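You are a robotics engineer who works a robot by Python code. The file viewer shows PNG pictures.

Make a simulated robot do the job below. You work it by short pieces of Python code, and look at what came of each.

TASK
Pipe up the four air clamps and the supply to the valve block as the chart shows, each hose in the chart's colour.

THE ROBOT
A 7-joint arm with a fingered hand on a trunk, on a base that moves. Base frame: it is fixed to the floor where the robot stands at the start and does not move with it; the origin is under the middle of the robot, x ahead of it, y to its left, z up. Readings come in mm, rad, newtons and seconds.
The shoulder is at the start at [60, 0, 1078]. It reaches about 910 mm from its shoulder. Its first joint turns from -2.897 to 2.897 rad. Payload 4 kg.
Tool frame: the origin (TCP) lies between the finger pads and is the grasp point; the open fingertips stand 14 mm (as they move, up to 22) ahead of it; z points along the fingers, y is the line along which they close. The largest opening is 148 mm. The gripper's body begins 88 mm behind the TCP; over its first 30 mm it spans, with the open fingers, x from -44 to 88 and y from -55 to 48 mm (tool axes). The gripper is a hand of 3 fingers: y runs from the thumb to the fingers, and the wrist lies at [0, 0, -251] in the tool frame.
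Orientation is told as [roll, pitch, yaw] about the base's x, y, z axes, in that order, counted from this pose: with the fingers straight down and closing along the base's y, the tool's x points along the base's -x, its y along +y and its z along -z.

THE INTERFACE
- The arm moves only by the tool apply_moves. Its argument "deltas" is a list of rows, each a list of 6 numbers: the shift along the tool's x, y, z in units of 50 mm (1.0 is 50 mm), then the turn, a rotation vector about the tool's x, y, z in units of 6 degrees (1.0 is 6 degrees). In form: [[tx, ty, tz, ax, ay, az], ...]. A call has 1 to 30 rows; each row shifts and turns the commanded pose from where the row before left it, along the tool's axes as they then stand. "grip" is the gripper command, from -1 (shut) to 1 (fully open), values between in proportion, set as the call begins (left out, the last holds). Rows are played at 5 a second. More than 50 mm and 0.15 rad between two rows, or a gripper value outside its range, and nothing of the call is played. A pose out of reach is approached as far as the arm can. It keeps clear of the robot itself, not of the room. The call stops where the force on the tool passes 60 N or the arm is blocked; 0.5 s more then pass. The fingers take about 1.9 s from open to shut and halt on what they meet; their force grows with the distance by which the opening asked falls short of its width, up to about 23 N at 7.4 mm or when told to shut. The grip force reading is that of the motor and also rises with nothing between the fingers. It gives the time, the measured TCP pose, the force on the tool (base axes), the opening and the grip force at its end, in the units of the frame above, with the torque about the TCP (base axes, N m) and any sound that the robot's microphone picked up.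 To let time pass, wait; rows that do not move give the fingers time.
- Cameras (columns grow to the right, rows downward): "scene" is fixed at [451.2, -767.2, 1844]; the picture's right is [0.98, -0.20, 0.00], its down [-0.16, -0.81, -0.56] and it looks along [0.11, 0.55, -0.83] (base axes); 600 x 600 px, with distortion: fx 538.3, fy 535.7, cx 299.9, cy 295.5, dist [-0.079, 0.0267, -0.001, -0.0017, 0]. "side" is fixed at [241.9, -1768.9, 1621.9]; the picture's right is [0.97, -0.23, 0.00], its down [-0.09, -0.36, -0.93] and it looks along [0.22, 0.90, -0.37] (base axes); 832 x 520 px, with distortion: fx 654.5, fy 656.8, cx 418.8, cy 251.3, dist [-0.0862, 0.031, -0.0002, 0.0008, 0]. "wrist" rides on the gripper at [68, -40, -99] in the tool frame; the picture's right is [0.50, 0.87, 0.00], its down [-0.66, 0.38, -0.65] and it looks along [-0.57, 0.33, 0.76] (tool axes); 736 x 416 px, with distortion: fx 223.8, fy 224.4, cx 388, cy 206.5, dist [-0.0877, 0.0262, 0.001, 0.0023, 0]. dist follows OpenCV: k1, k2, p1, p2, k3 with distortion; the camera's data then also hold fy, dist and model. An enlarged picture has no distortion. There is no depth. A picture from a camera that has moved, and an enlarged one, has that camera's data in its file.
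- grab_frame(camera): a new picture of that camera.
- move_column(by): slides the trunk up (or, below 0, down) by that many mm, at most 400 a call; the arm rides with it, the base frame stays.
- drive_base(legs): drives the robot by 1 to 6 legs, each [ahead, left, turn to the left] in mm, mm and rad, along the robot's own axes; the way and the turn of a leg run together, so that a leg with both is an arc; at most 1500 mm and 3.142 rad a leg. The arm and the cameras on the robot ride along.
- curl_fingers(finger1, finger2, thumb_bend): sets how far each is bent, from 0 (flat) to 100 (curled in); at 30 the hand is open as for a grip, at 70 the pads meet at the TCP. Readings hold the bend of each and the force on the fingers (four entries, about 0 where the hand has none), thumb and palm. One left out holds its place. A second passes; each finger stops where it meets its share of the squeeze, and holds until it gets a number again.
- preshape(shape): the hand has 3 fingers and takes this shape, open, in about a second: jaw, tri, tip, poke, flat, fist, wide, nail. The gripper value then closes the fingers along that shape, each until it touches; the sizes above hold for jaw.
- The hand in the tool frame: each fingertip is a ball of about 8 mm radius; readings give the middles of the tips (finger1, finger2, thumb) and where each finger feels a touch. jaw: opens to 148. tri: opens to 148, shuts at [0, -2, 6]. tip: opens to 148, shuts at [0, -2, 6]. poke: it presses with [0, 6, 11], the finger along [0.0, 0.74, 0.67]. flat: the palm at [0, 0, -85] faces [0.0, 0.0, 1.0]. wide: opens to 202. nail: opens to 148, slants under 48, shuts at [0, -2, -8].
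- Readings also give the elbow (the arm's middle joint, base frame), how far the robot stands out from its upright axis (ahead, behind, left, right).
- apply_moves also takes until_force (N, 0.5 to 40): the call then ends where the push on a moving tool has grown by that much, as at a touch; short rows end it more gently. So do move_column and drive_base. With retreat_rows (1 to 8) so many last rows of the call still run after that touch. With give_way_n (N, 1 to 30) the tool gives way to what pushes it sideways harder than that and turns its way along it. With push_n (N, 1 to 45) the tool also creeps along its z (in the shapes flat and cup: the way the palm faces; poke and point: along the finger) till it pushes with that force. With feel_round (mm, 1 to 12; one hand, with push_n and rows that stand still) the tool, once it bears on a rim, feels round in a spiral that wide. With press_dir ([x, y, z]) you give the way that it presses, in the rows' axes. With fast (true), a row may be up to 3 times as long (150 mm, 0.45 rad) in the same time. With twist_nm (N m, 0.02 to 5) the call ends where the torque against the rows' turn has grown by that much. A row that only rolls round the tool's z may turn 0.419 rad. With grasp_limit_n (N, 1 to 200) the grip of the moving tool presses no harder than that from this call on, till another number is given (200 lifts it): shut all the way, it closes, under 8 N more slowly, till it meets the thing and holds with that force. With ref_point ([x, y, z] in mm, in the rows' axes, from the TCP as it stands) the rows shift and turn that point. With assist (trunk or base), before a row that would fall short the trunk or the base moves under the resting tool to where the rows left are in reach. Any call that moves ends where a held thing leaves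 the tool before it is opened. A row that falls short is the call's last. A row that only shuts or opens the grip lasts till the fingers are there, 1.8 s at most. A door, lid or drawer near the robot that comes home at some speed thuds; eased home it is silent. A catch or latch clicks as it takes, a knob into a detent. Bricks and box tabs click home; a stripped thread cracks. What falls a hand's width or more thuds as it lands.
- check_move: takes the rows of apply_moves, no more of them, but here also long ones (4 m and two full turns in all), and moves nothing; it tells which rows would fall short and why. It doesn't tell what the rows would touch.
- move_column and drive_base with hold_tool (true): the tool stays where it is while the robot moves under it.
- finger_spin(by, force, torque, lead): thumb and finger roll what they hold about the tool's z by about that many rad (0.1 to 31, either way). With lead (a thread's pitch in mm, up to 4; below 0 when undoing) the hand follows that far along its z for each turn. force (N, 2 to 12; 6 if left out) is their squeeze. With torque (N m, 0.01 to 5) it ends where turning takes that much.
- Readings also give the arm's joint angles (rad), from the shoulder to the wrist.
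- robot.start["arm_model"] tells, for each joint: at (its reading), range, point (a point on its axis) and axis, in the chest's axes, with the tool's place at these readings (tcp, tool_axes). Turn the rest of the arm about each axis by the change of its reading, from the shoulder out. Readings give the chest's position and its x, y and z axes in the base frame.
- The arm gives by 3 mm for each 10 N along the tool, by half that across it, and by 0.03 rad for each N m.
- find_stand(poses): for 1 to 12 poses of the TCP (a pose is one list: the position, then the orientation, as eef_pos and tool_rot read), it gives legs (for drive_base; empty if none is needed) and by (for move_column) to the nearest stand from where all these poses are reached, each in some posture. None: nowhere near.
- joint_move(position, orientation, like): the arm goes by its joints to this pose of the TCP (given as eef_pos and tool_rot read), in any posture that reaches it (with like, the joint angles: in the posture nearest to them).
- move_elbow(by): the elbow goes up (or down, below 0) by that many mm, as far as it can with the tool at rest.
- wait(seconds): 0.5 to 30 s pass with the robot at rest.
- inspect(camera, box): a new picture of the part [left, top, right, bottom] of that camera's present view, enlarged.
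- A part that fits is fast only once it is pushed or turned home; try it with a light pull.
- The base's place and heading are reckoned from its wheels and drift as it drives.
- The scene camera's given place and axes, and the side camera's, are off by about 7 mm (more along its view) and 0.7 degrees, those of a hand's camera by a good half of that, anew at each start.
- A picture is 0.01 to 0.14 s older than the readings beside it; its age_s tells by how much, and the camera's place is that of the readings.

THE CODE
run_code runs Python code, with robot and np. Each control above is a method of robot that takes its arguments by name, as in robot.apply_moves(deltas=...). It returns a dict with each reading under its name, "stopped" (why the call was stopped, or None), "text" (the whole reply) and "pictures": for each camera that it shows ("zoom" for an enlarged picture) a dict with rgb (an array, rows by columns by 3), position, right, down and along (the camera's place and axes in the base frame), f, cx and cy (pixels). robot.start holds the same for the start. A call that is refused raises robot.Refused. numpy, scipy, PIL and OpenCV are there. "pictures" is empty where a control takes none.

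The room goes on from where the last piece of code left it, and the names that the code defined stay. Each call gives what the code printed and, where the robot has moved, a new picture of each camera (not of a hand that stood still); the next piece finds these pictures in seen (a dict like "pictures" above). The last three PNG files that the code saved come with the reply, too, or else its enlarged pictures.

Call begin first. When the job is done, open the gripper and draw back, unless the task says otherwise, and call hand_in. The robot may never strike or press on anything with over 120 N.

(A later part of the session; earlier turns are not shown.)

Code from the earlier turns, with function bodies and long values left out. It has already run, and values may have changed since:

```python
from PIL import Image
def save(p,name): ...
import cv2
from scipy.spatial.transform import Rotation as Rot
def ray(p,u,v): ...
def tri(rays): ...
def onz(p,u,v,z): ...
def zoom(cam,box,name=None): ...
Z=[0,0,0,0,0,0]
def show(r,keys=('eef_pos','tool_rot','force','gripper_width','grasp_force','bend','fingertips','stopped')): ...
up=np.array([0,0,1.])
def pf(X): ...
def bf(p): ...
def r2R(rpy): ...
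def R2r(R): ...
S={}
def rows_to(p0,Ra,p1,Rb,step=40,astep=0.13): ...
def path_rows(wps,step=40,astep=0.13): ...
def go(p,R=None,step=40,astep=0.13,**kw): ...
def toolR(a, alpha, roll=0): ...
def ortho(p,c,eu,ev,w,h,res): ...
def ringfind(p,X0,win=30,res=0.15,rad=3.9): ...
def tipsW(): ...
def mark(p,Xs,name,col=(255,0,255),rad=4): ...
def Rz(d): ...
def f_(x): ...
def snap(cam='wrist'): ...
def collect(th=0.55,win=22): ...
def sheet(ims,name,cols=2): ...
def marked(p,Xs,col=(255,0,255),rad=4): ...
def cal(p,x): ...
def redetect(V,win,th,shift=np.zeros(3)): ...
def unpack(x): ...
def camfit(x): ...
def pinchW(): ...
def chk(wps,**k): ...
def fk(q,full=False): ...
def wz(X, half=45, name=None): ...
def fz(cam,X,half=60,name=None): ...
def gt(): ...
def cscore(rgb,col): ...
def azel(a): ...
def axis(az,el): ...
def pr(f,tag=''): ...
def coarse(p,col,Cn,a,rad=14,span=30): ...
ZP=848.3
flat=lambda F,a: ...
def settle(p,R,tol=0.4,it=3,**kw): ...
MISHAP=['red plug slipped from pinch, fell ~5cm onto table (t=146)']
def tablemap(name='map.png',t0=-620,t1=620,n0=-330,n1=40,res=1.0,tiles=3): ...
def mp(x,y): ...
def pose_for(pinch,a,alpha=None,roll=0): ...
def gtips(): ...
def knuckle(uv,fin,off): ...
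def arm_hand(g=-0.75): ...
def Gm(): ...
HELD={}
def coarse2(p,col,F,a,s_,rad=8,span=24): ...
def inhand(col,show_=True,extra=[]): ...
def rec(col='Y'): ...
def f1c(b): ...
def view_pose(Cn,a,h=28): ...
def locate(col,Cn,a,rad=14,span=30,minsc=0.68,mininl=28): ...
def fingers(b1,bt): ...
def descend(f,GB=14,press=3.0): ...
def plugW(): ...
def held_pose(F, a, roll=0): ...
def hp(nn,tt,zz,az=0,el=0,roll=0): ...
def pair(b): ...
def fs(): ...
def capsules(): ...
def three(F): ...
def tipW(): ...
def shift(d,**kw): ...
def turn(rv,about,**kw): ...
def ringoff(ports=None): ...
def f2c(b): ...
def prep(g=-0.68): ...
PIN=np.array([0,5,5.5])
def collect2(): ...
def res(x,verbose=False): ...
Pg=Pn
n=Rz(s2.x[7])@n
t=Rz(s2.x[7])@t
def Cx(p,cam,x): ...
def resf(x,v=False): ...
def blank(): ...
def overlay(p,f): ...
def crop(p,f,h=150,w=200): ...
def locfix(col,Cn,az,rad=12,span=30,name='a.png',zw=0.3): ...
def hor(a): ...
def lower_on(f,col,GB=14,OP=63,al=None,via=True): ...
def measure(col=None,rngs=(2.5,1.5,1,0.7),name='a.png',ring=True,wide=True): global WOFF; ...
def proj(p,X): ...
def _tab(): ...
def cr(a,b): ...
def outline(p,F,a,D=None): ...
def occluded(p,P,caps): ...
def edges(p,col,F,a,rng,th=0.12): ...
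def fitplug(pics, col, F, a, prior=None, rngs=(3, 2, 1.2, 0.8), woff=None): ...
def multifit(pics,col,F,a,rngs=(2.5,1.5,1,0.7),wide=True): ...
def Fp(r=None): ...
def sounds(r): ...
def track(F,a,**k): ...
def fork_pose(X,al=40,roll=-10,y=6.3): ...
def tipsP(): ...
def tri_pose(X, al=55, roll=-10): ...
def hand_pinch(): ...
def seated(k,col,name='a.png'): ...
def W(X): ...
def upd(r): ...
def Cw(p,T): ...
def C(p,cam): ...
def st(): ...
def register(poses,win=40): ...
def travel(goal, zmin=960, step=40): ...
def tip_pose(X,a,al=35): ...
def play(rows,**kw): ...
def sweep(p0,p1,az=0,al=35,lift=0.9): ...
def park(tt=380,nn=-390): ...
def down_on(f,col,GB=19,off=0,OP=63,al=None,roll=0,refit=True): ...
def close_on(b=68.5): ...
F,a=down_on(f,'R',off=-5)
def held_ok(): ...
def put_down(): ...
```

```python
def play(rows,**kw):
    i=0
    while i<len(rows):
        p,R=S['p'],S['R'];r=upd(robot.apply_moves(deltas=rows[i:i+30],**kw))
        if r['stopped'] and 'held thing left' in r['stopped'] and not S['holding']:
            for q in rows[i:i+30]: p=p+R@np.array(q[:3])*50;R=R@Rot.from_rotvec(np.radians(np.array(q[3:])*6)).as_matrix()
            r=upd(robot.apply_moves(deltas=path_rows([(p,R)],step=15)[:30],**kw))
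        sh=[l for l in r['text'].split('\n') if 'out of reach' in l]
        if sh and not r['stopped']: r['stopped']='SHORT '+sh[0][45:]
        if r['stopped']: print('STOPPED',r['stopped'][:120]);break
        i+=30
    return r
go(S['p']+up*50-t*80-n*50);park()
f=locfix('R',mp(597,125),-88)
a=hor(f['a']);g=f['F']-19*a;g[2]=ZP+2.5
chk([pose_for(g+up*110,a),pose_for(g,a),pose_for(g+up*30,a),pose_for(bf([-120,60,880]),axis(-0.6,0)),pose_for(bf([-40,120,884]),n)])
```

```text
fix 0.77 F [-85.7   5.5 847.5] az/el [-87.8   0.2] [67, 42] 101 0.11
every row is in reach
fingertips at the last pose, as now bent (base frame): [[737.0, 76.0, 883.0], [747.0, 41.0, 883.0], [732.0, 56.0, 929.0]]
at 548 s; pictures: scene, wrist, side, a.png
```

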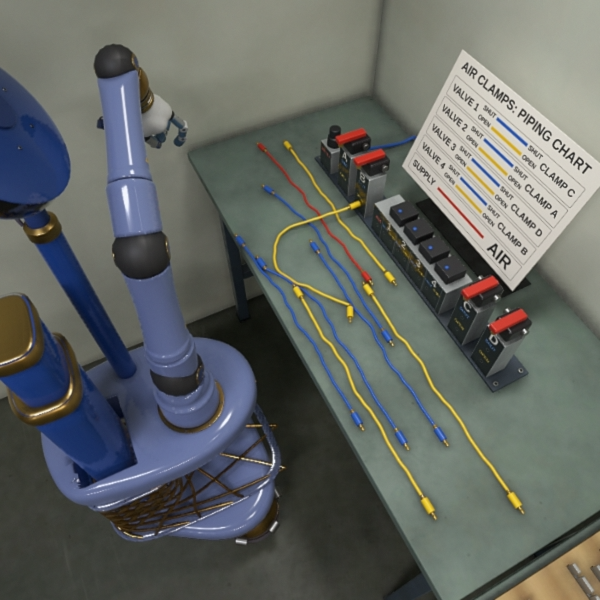

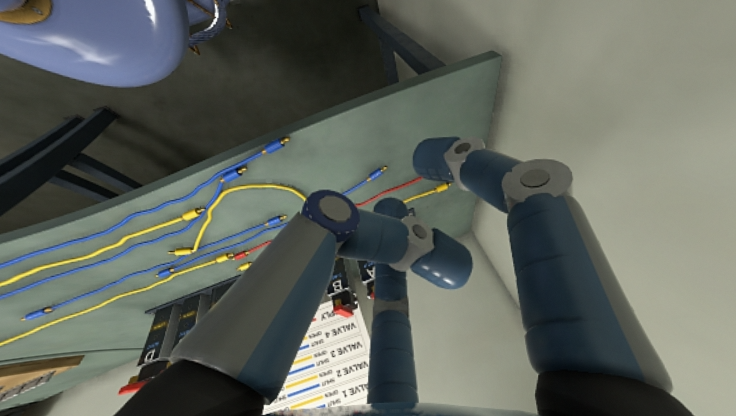

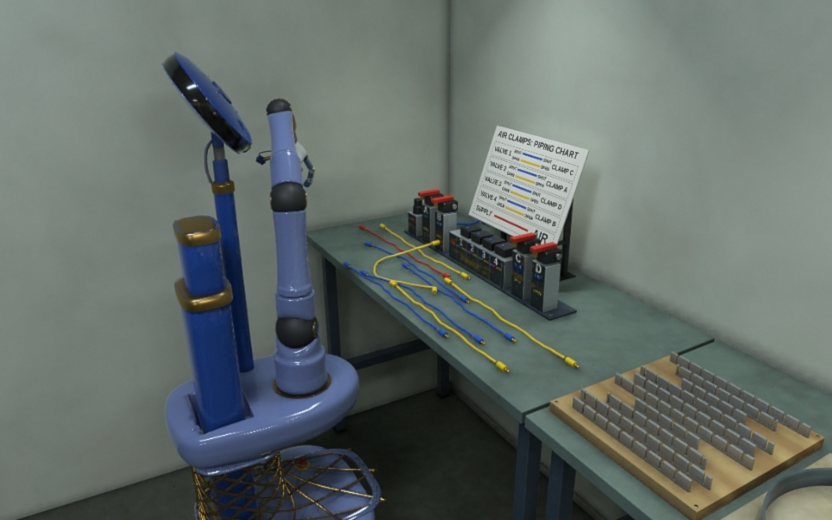

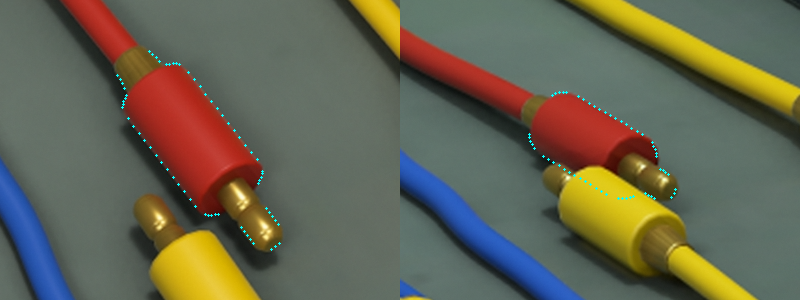

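```python
F,a=down_on(f,'R',GB=24)
shift(a*5,step=3);HELD.update(F=Gm().T@(F-S['p']));shift(up*0.5)
if close_on():
    shift(up*10,step=4);fs()
    f=measure(ring=False)
```

```text
wrist F [-85.1   4.5 847.4] az/el [-87.7   0.2] [31] 23 0.15
Traceback (most recent call last):
  File "code85", line 1, in <module>
    F,a=down_on(f,'R',GB=24)
        ~~~~~~~^^^^^^^^^^^^^
  File "code80", line 8, in down_on
    if f2['inl']<25 or np.linalg.norm(f2['F']-f['F'])>7: Image.fromarray(S['ov']).save('a.png');raise RuntimeError('poor wrist fit')
                                                                                                ^^^^^^^^^^^^^^^^^^^^^^^^^^^^^^^^^^^^
RuntimeError: poor wrist fit
at 555 s; pictures: scene, wrist, side, a.png
```

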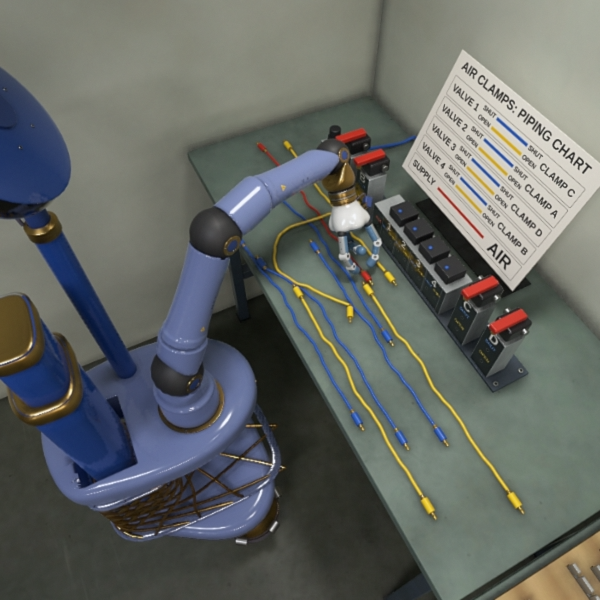

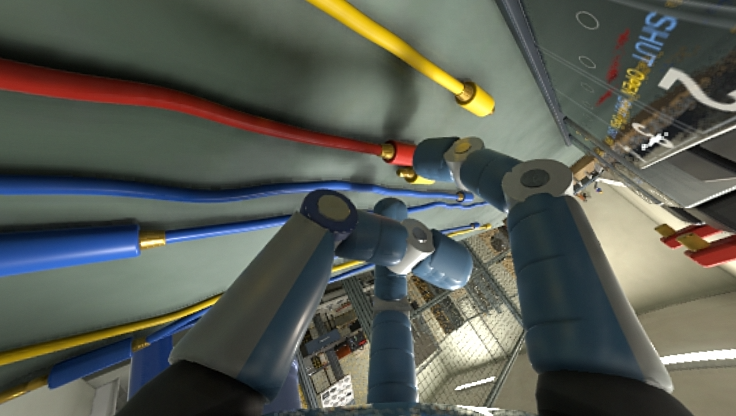

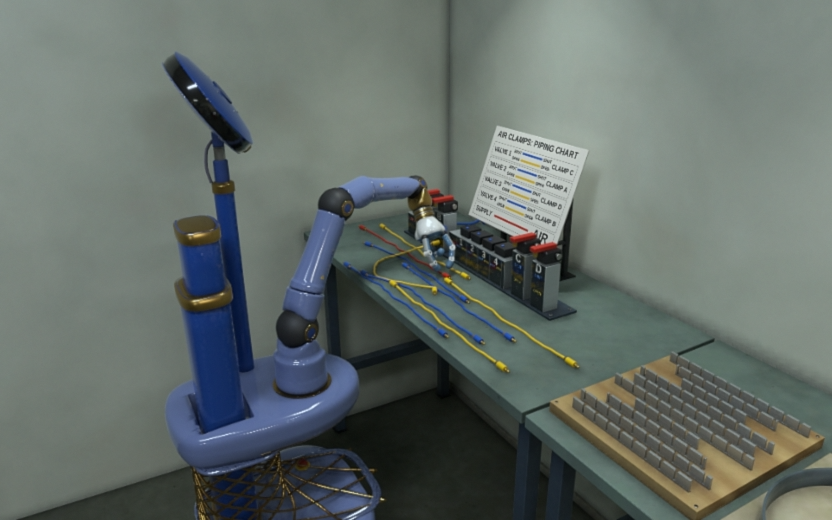

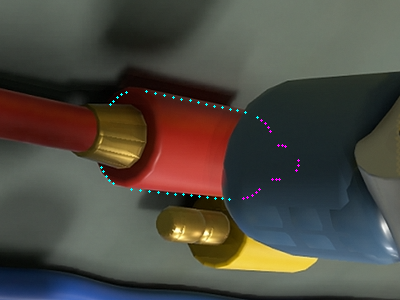

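```python
def down_on(f,col,GB=19,off=0,back=0,OP=63,al=None,roll=0,refit=True,rise=1.4):
    a=hor(f['a']);g=f['F']-22*f['a'];g[2]=ZP+2.5
    if max(S['r']['bend'][:2])!=OP: pair(OP)
    goal=pose_for(g+up*22,a,al,roll)
    if np.linalg.norm(goal[0]-S['p'])<30 and S['p'][2]>ZP+18: go(*goal,step=10)
    else: travel(goal,step=35)
    upd(robot.wait(seconds=0.5));f2=f
    if refit:
        z=wz(f['F']-10*a,32);z['caps']=capsules();zc=(f['F']-13*f['a'])[2];el=f['a'][2]
        f2=fitplug([z],col,f['F'],f['a'],prior=lambda F,a_:[((F-13*a_)[2]-zc)*1.0,(a_[2]-el)*30],rngs=(4,2.5,1.5,0.8));pr(f2,'wrist');S['ov']=crop(z,f2)
        if f2['inl']<18 or np.linalg.norm(f2['F']-f['F'])>6: Image.fromarray(S['ov']).save('a.png');raise RuntimeError('poor wrist fit')
    F=0.5*(f['F']+f2['F']);a=hor(f['a']+f2['a']);g=F-GB*a;g[2]=ZP+2.5;s_=np.cross(up,a);d=off*s_-back*a;h=8 if (off or back) else 3
    go(*pose_for(g+d+up*13,a,al,roll),step=10);settle(*pose_for(g+d+up*h,a,al,roll),tol=0.7,it=2)
    r=upd(robot.apply_moves(deltas=path_rows([(S['p']-up*(9+h),None)],step=1.0),until_force=2.0));upd(robot.wait(seconds=0.5))
    print('down',pf(tipsW()[:2]).round(1).tolist(),Fp().round(1),(r['stopped'] or 'NO TOUCH')[:20])
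    shift(up*rise)
    if off or back: shift(-d,step=3)
    HELD.update(F=Gm().T@(F-S['p']),a=Gm().T@f2['a'],col=col)
    return F,a
F,a=down_on(f,'R',back=5)
if close_on():
    shift(up*10,step=4);fs()
    f=measure(ring=False)
```

```text
wrist F [-86.8   5.1 847.5] az/el [-86.7   0.1] [48] 33 0.15
down [[-69.7, 26.3, 850.4], [-104.8, 25.4, 850.0]] [ 0.2 -0.8  1.1] stopped in row 14: t
bend [67.0, 66.0] ff [8.3, 10.5] tips [[-73.6, 23.5, 850.5], [-97.6, 21.5, 851.4]] F [-0.2 -1.1  3.7]
G tips [[12.8, 4.7, 7.3], [-11.2, 6.0, 7.0], [0.5, 28.3, -38.2]] ff [8.3, 10.5] 0.0 touch [[6.8, 3.6, 8.4], [-8.8, 4.2, 10.9], None]
G tips [[11.3, 5.6, 5.6], [-13.7, 4.8, 6.1], [0.5, 28.3, -38.2]] ff [7.5, 7.5] 0.0 touch [[6.1, 5.0, 7.2], [-8.2, 3.0, 7.5], None]
held F [-88.5   7.2 856.3] az/el [-87.1  -0.4] [32, 45, 48] 102 0.14
   tip [-87.8  -6.8 856.2] yaw/alpha [ 0.2 35.4] pinch behind 17.3 side 0.8 above 3.2 woff [0. 0. 0.]
at 565 s; pictures: scene, wrist, side, a.png
```

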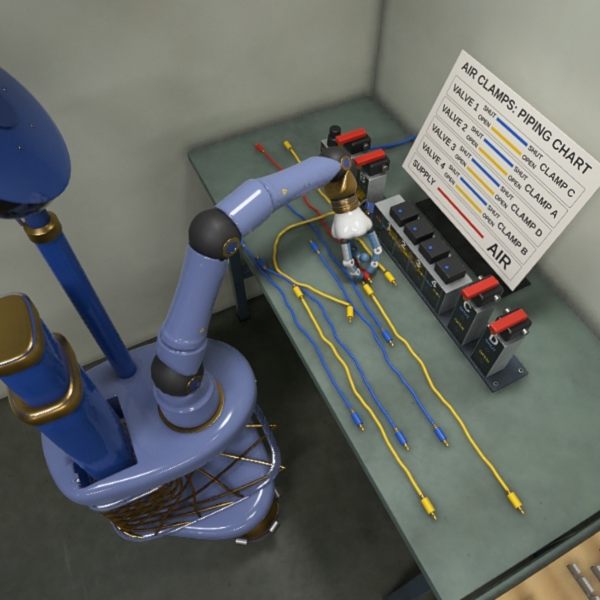

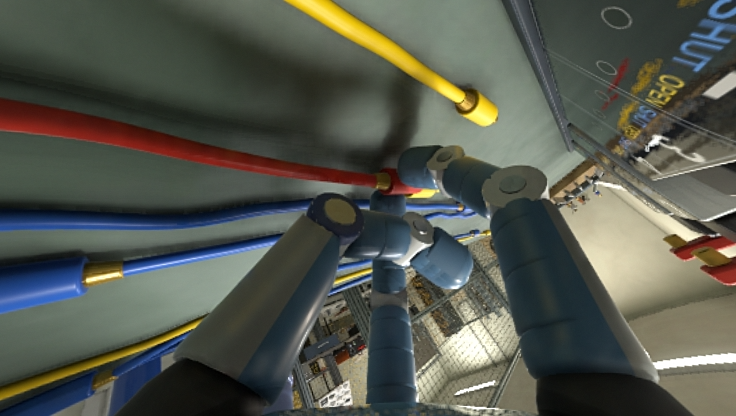

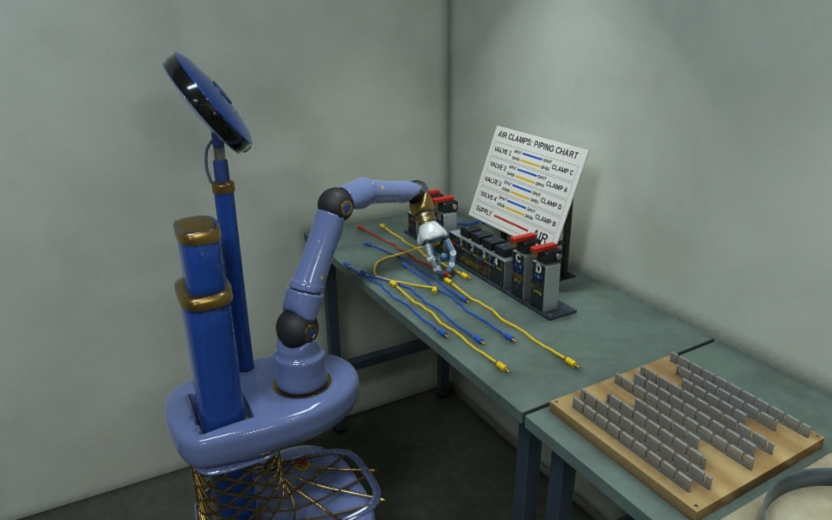

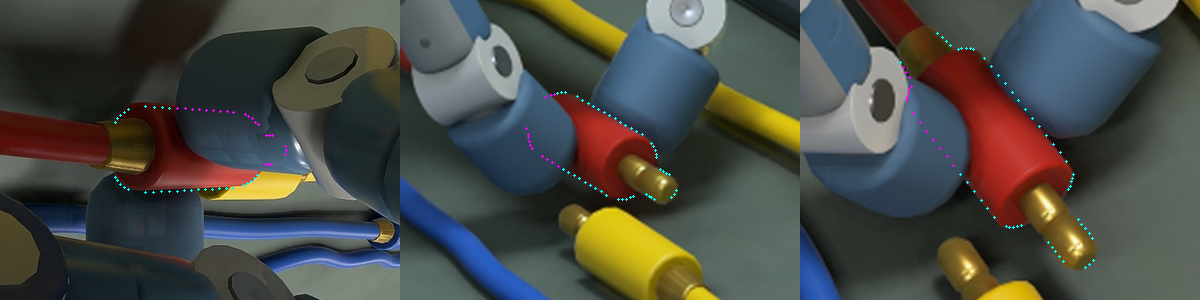

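```python
def carry(wps,step=9,astep=0.05,roll=0):
    P_=[hp(w[0],w[1],w[2],w[3],0,w[4] if len(w)>4 else roll) for w in wps]
    tx=robot.check_move(deltas=path_rows(P_,step=150,astep=0.4))['text']
    if 'every row' not in tx: raise RuntimeError(tx)
    for w,P in zip(wps,P_):
        r=go(*P,step=step,astep=astep);g=gtips()
        print(w,'F',Fp().round(1),'ff',r['finger forces'][:2],'gap %.1f'%np.linalg.norm(g[0]-g[1]))
        if r['stopped']: raise RuntimeError(r['stopped'])
        if min(r['finger forces'][:2])<3 or np.linalg.norm(g[0]-g[1])<20: raise RuntimeError('lost it')
carry([(-100,10,868,-80),(-125,25,872,-55),(-110,65,876,-25),(-70,108,882,-5),(-27,120,884,0)])
settle(*hp(-27,120,884));f=measure();st()
```

```text
(-100, 10, 868, -80) F [ 1.2  0.1 -0.9] ff [7.4, 7.5] gap 25.0
(-125, 25, 872, -55) F [-0.1 -0.5 -0.8] ff [7.4, 7.5] gap 23.9
(-110, 65, 876, -25) F [ 0.2 -0.4  0.1] ff [7.3, 7.5] gap 23.9
(-70, 108, 882, -5) F [ 0.5  0.1 -0.9] ff [7.1, 7.4] gap 23.9
(-27, 120, 884, 0) F [ 0.1 -0.1  0.1] ff [7.1, 7.4] gap 23.9
held F [-28.1 119.6 884.8] az/el [-7.6  2.5] [34, 37, 31] 95 0.11
   tip [-14.3 117.7 885.4] yaw/alpha [-7.4 33. ] pinch behind 15.7 side -0.3 above 2.9 woff [-0.   0.1 -0.1]
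pf [-52.2 121.9 889.1] F [ 0.4 -0.3 -0.4] q [-0.46  0.06 -0.12  1.78 -0.27  0.74  0.46] elb [-505.   25. 1142.] bend [68.0, 67.0, 100.0] t 576.2
at 576 s; pictures: scene, wrist, side, a.png
```

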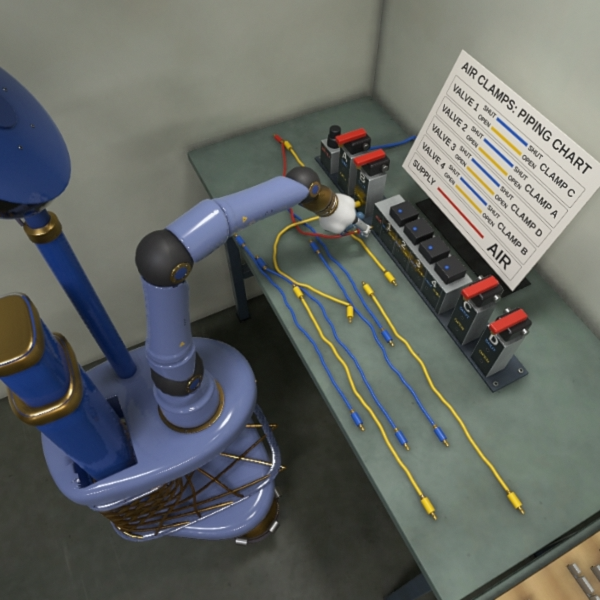

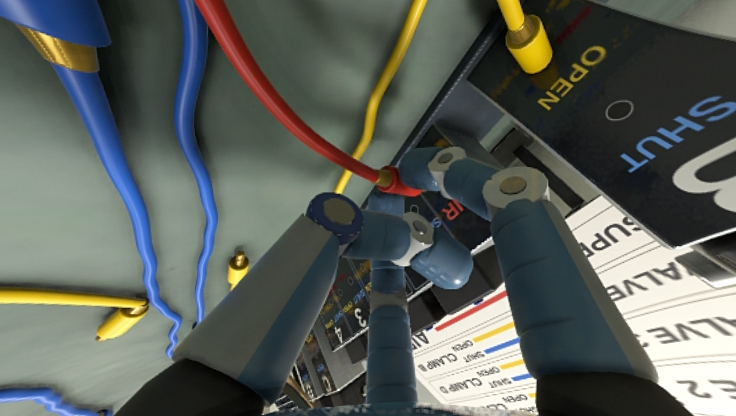

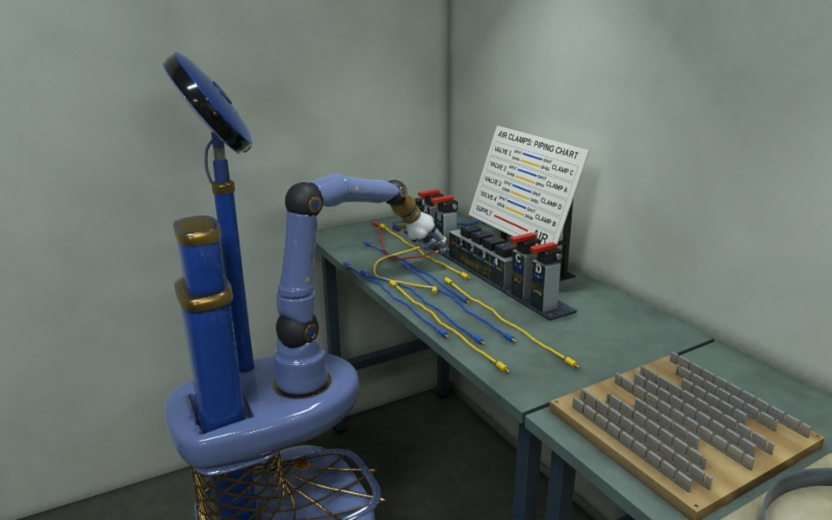

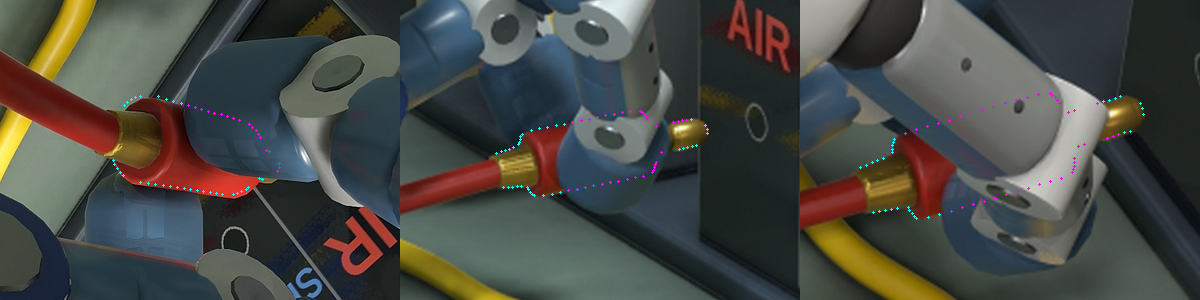

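```python
def align(k,roll=0,d=19.5,wide=False,name='a.png'):
    q=pf(Pg[k]);P=hp(-d,q[1],q[2],0,0,roll);go(*P,step=5,astep=0.04);settle(*P,tol=0.5,it=2);upd(robot.wait(seconds=0.5))
    f=measure(wide=wide,name=name);e=pf(tipW())-q;print('   tip err',e.round(1));return e,f
def feed(k,depth=8.5,fmax=4.6,roll=0):
    q=pf(Pg[k])
    for i in range(3):
        e=pf(tipW())-q
        if np.hypot(e[1],e[2])<0.3: break
        shift(-e[1]*t-e[2]*up)
    upd(robot.wait(seconds=0.5));F0=Fp();e=pf(tipW())-q;print('start',e.round(1),F0.round(1))
    r=upd(robot.apply_moves(deltas=path_rows([(S['p']+n*(1.5-e[0]),None)],step=1.0),until_force=3));upd(robot.wait(seconds=0.5))
    for i in range(12):
        Fv=Fp()-F0;e=pf(tipW())-q;print('  tip',e.round(1),'F',Fv.round(1),'ff',S['r']['finger forces'][:2])
        if e[0]>=depth or -Fv[0]>fmax: break
        lat=np.clip(Fv[1:]*0.18,-0.5,0.5)*(np.abs(Fv[1:])>0.6)
        upd(robot.apply_moves(deltas=path_rows([(S['p']+n*(1.3-min(0,Fv[0])*0.0)+lat[0]*t+lat[1]*up,None)])+[Z]*3))
    return e,Fv
e,f=align('AIR')
```

```text
held F [-18.2 118.4 883.9] az/el [-3.8  2.9] [34, 28, 27] 77 0.11
   tip [ -4.3 117.4 884.6] yaw/alpha [-11.3  30.2] pinch behind 16.0 side -1.1 above 2.5 woff [-0.3  0.5 -0.6]
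   tip err [-4.3 -2.7  0.6]
at 579 s; pictures: scene, wrist, side, a.png
```

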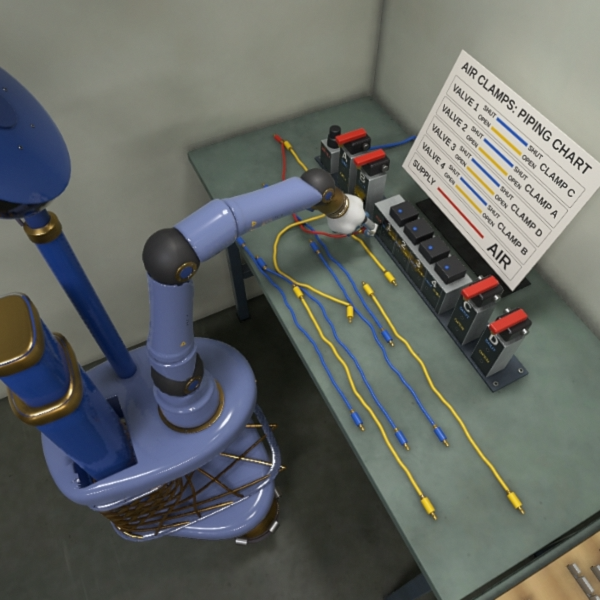

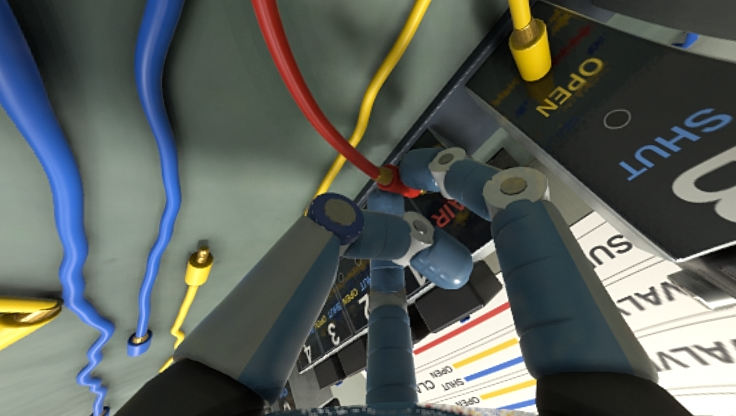

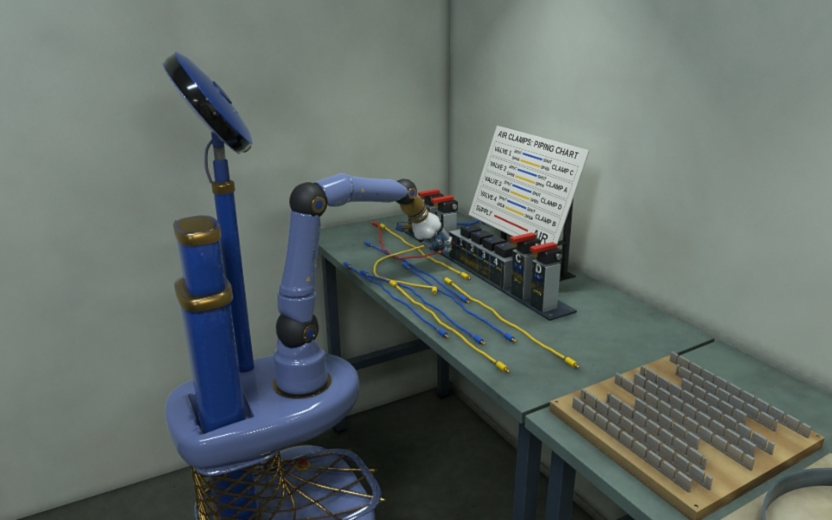

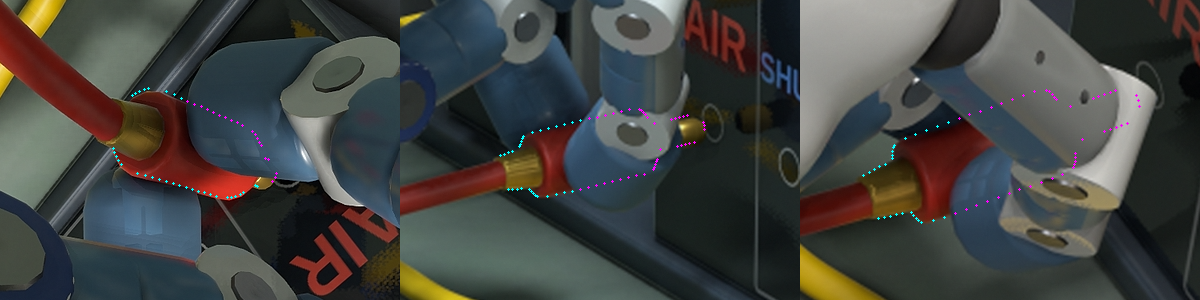

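```python
e,Fv=feed('AIR');f=measure(wide=False)
```

```text
start [-5.4 -1.2  0.8] [ 0.1 -0.2 -0.4]
  tip [ 1.3 -0.8 -0.1] F [-0.   0.5 -0. ] ff [7.5, 7.4]
  tip [ 3.5 -0.3  0.7] F [-0.4  0.2  0.7] ff [0.0, 0.1]
  tip [ 4.  -1.3 -0.8] F [0.  0.1 0.8] ff [0.0, 0.0]
  tip [ 4.5 -1.7  0.5] F [ 0.2 -0.1  0.5] ff [0.0, 0.0]
  tip [ 6.1 -0.   0.3] F [0.2 0.1 0.1] ff [0.0, 0.0]
  tip [ 7.9 -0.1  0.1] F [-0.4  0.1  0.6] ff [0.1, 0.0]
  tip [9.5 0.4 0.4] F [-0.4  0.1  0.3] ff [0.0, 0.0]
held F [ -5.7 124.7 879.1] az/el [ 5.5 -6.8] [4, 0, 0] 4 0.04
   tip [  8.2 126.  877.5] yaw/alpha [-2. 40.] pinch behind 15.7 side -1.8 above 6.9 woff [ 0.2 -0.2  0.4]
at 590 s; pictures: scene, wrist, side, a.png
```

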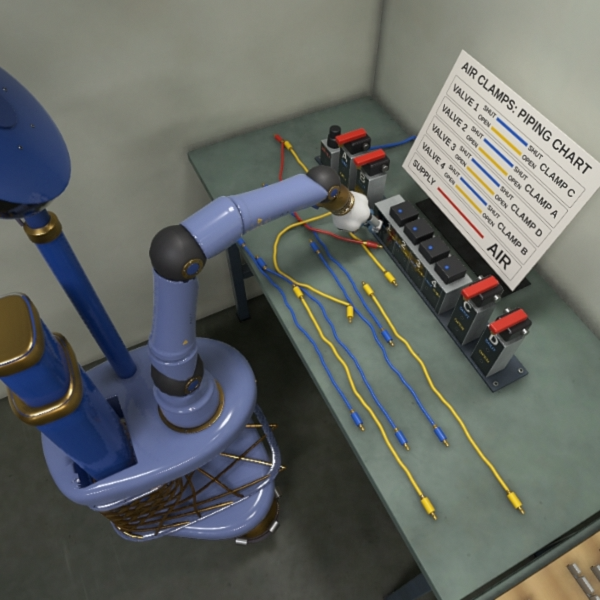

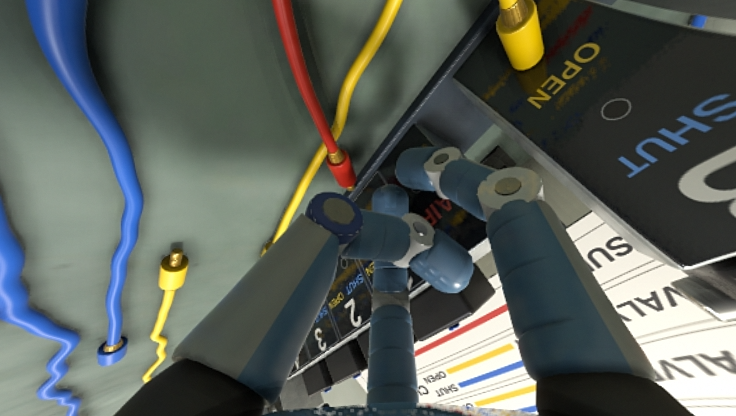

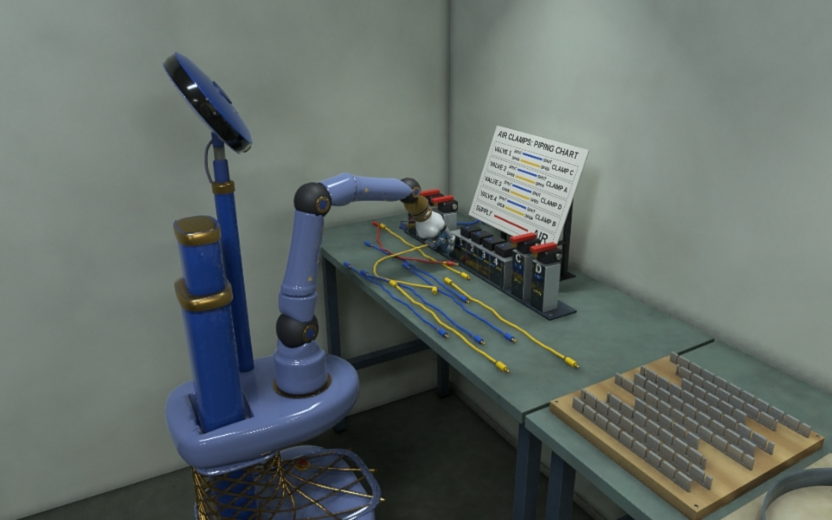

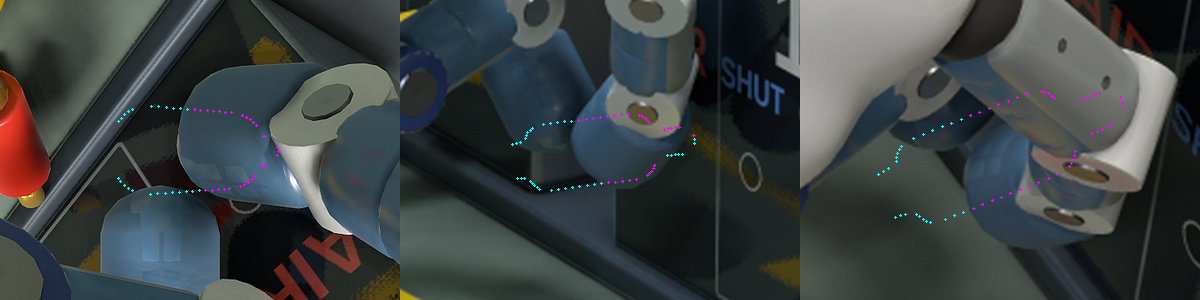

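```python
MISHAP.append('red plug slipped from the pinch at the AIR port and fell 3.5 cm onto the table (t=583)')
fs();S['holding']=False
shift(-n*30+up*20,step=15);pair(62);park();tablemap()
Xr=mp(520,65)
sheet([cv2.resize(fz('scene',bf([-30,100,848]),70)['rgb'],(500,500)),cv2.resize(fz('scene',bf([-50,520,848]),70)['rgb'],(500,500))],'a.png')
```

```text
G tips [[9.3, 6.6, 5.8], [-10.0, 5.3, 5.6], [0.3, 28.2, -40.7]] ff [0.0, 0.0] 0.0 touch None
at 595 s; pictures: scene, wrist, side, map.png, a.png
```

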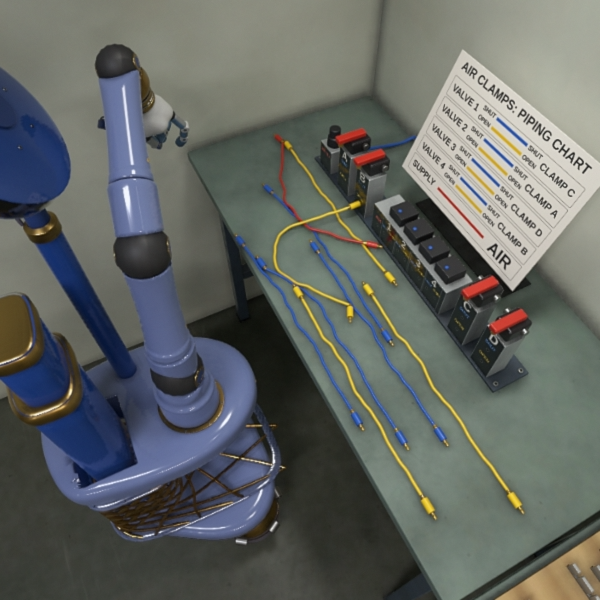

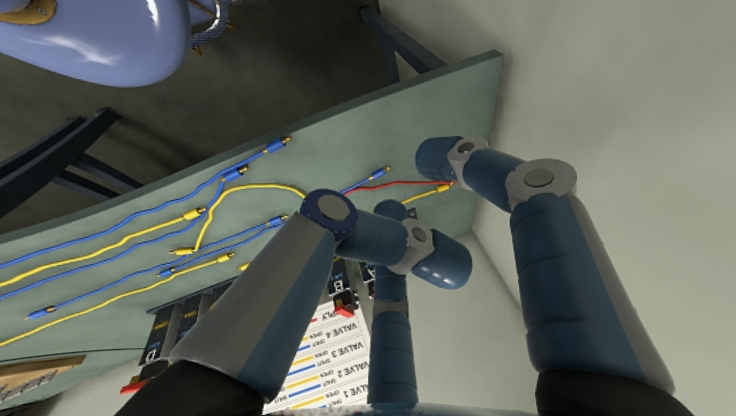

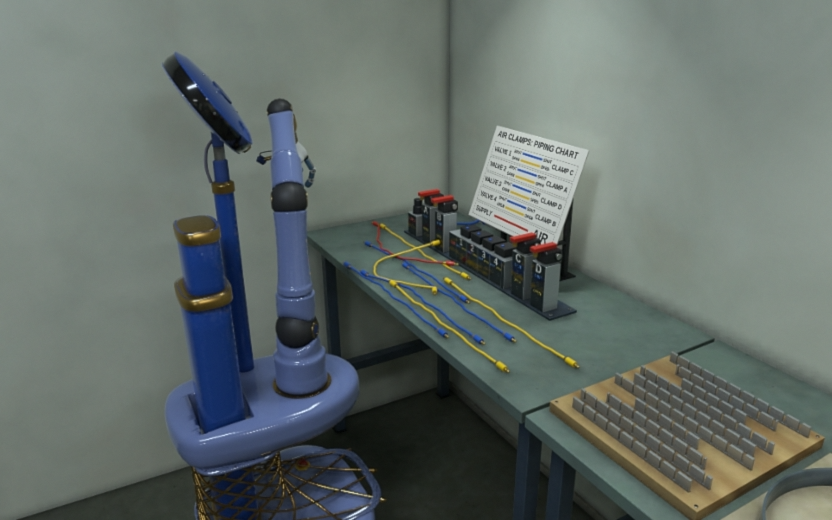

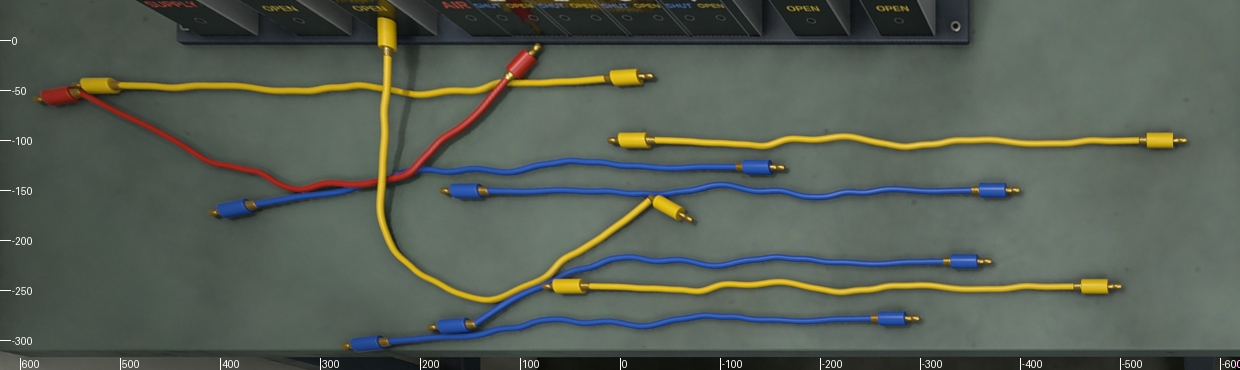

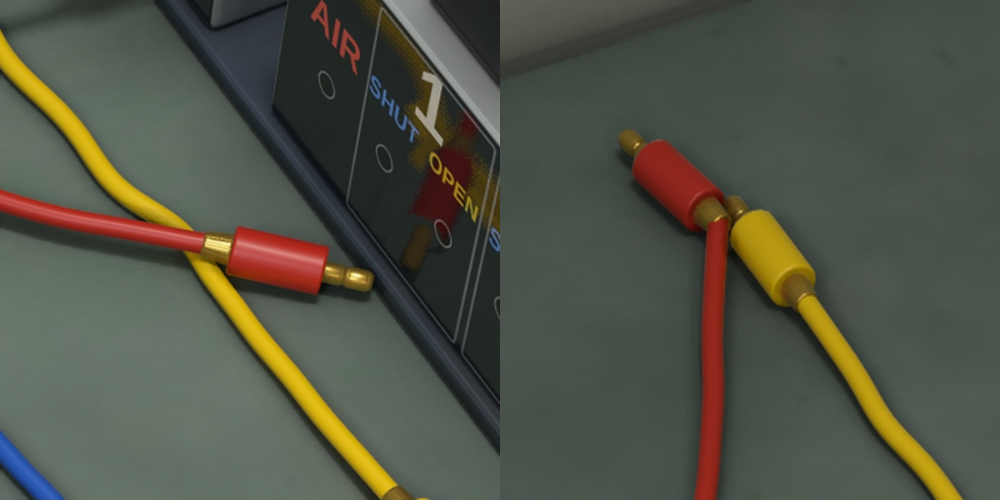

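```python
f=locfix('R',mp(57,96),97)
upd(robot.move_column(by=220,hold_tool=True));st();print(S['r']['chest position'])
a=hor(f['a']);g=f['F']-17*a;g[2]=ZP+2.5
chk([pose_for(g+up*110-25*n,a),pose_for(g,a),pose_for(g+up*30,a),pose_for(bf([-190,560,860]),axis(2.0,0))])
```

```text
fix 0.74 F [-59.  568.5 847.4] az/el [99.1 -0.4] [61, 54] 107 0.14
pf [-396.   376.1 1085.8] F [ 0.4 -0.3  0. ] q [-0.83 -0.11  0.41  1.92 -0.11  1.    0.47] elb [-567.   12. 1366.] bend [62.0, 62.0, 100.0] t 598.4 
[219.1, -212.7, 1026.1]
every row is in reach
fingertips at the last pose, as now bent (base frame): [[455.0, 430.0, 863.0], [484.0, 455.0, 863.0], [476.0, 434.0, 909.0]]
at 598 s; pictures: scene, wrist, side, a.png
```

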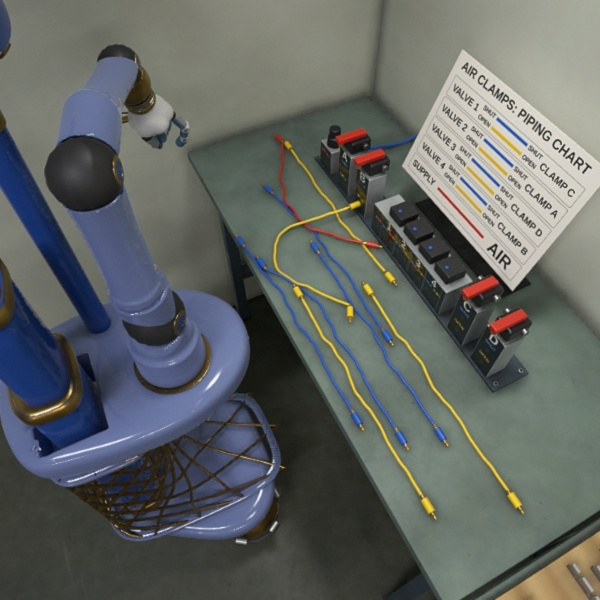

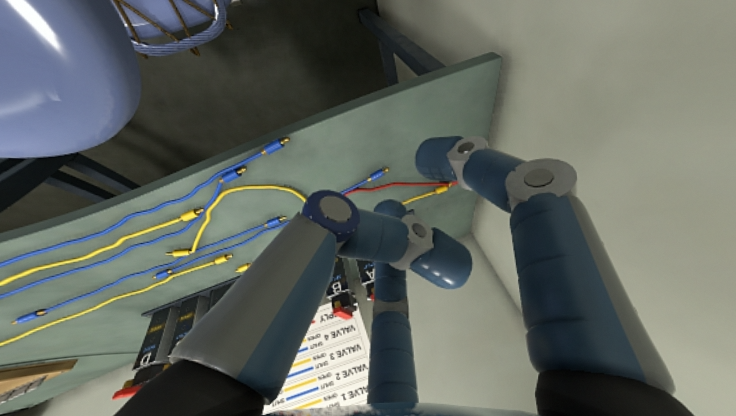

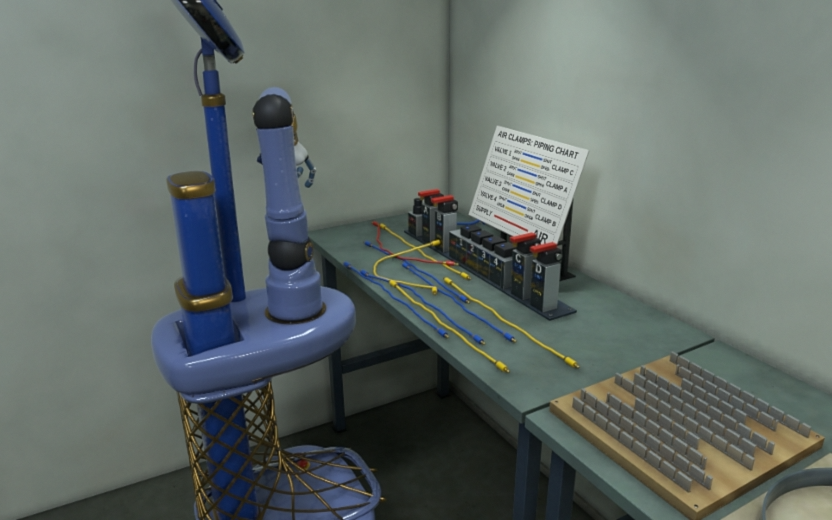

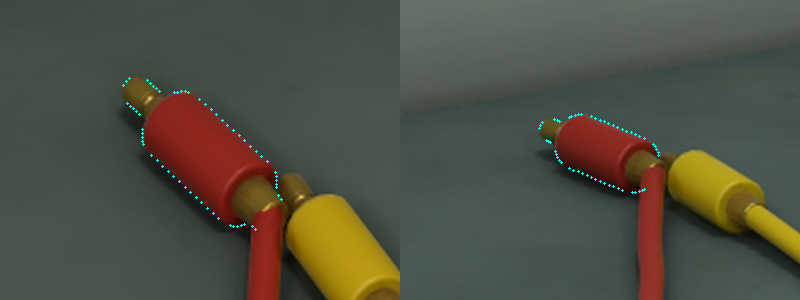

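```python
F,a=down_on(f,'R',GB=16)
def press(Fz=12):
    for i in range(10):
        upd(robot.apply_moves(deltas=path_rows([(S['p']-up*1.2,None)])+[Z]*3))
        r=S['r'];g=gtips();print('  p z %.1f'%S['p'][2],'tips z',tipsW()[:2,2].round(1),'F',Fp().round(1),'ff',r['finger forces'][:2],'gap %.1f'%np.linalg.norm(g[0]-g[1]))
        if Fp()[2]>Fz or np.linalg.norm(g[0]-g[1])<21: break
if close_on():
    press(12);fs()
    shift(up*12,step=3);fs()
    f=measure(ring=False)
```

```text
wrist F [-58.  568.  847.7] az/el [99.5  0. ] [47] 44 0.05
down [[-74.9, 556.1, 850.6], [-37.7, 561.6, 850.6]] [-0.3 -0.1  0.6] stopped in row 7: th
bend [67.0, 67.0] ff [8.7, 8.6] tips [[-68.9, 552.5, 849.5], [-44.6, 556.2, 850.1]] F [0.  0.8 2.3]
G tips [[12.1, 4.7, 7.8], [-12.5, 4.8, 7.2], [-0.2, 27.8, -38.0]] ff [8.7, 8.6] 0.1 touch [[7.7, 4.3, 10.4], [-6.4, 3.7, 9.8], None]
  p z 851.4 tips z [850.5 851.1] F [-0.4 -0.   3.6] ff [8.4, 6.4] gap 23.9
  p z 851.6 tips z [850.7 850.4] F [-0.5 -0.   5.7] ff [9.1, 7.3] gap 23.1
  p z 852.9 tips z [850.9 851. ] F [-0.4  1.3  9.4] ff [9.8, 9.8] gap 24.1
  p z 851.2 tips z [849.8 850. ] F [ 0.  -1.6 10.9] ff [10.6, 10.2] gap 23.5
  p z 851.1 tips z [849.7 850. ] F [ 0.1 -1.3 12.2] ff [11.2, 11.1] gap 23.5
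G tips [[12.9, 7.8, 7.2], [-10.6, 7.9, 7.1], [0.4, 27.5, -41.0]] ff [11.2, 11.1] 0.0 touch [[8.5, 5.7, 11.3], [-8.1, 5.3, 10.8], None]
G tips [[11.6, 5.3, 6.9], [-10.7, 4.8, 7.5], [0.4, 27.5, -41.0]] ff [6.5, 6.5] 0.0 touch [[6.7, 4.6, 8.1], [-6.2, 4.1, 7.5], None]
held F [-58.7 566.8 851.4] az/el [100.5   1.1] [31, 25, 0] 51 0.1
   tip [-61.2 580.5 851.7] yaw/alpha [ 1.2 34. ] pinch behind 13.9 side -0.1 above 3.1 woff [0. 0. 0.]
at 617 s; pictures: scene, wrist, side, a.png
```

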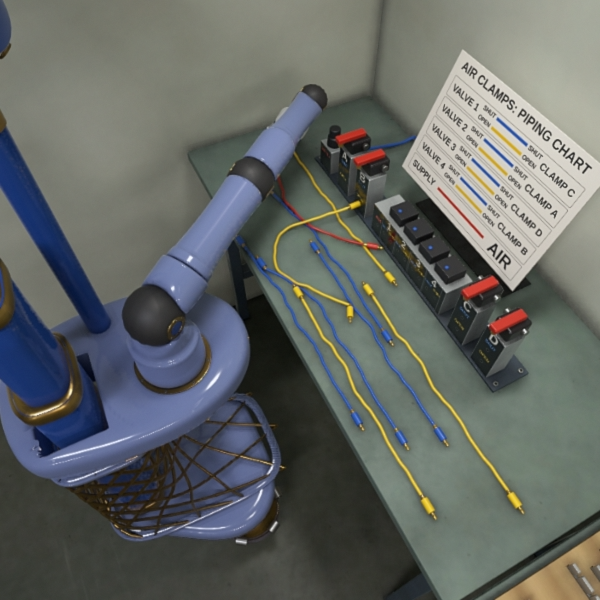

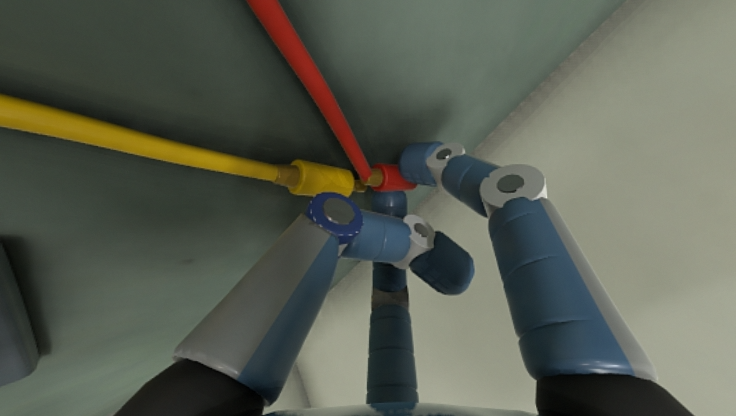

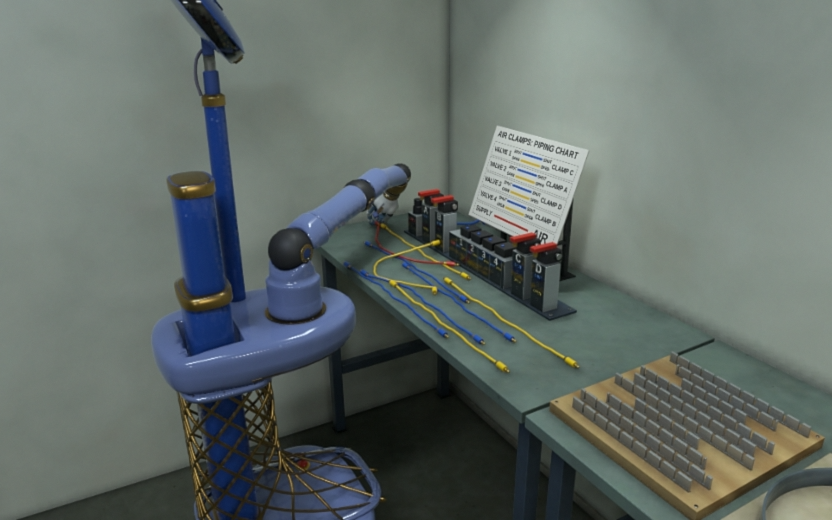

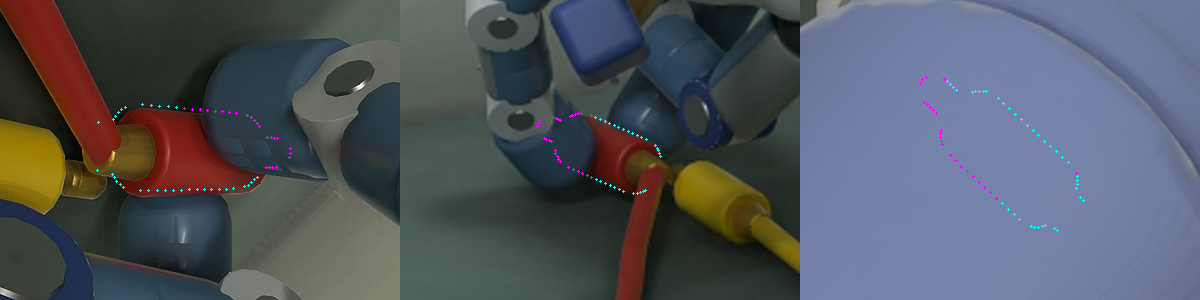

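```python
A35=np.array([0,np.cos(np.radians(35)),np.sin(np.radians(35))]);U35=np.array([0,np.sin(np.radians(35)),-np.cos(np.radians(35))])
def wm(tag='',upd_=True):
    F,a=plugW();z=wz(F-8*a,36);z['cam']='wrist';z['caps']=capsules();G=Gm();v=(F-13*a)-z['position'];v/=np.linalg.norm(v);c0=F-13*a
    f=fitplug([z],HELD['col'],F,a,prior=lambda F_,a_:[((F_-13*a_)-c0)@v*0.3],rngs=(2.5,1.5,1,0.7))
    Fg=G.T@(f['F']-S['p']);ag=G.T@f['a'];s=(PIN-Fg)@ag;q=Fg+s*ag-PIN;g=gtips()
    print(tag,'behind %.1f side %.1f low %.1f yaw %.1f alpha %.1f'%(-s,q[0],-q@U35,np.degrees(np.arcsin(ag[0])),np.degrees(np.arctan2(ag[2],ag[1]))),'inl',f['inl'],'gap %.1f'%np.linalg.norm(g[0]-g[1]),'ff',S['r']['finger forces'][:2])
    if upd_ and f['inl']>=15: HELD.update(F=Fg,a=ag)
    S['ov']=crop(z,f);return f
ims=[]
for i in range(3):
    wm('t=%s'%S['r']['time']);ims.append(S['ov'])
    if i<2: upd(robot.wait(seconds=10))
sheet(ims,'a.png',3)
```

```text
t=616.7 behind 15.1 side 0.4 low 3.5 yaw 0.1 alpha 34.5 inl 30 gap 22.3 ff [6.5, 6.5]
t=626.7 behind 14.9 side 0.5 low 3.4 yaw 0.3 alpha 34.4 inl 29 gap 22.3 ff [6.5, 6.5]
t=636.7 behind 14.8 side 0.6 low 3.3 yaw 0.4 alpha 34.5 inl 29 gap 22.3 ff [6.4, 6.4]
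at 637 s; pictures: scene, wrist, side, a.png
```

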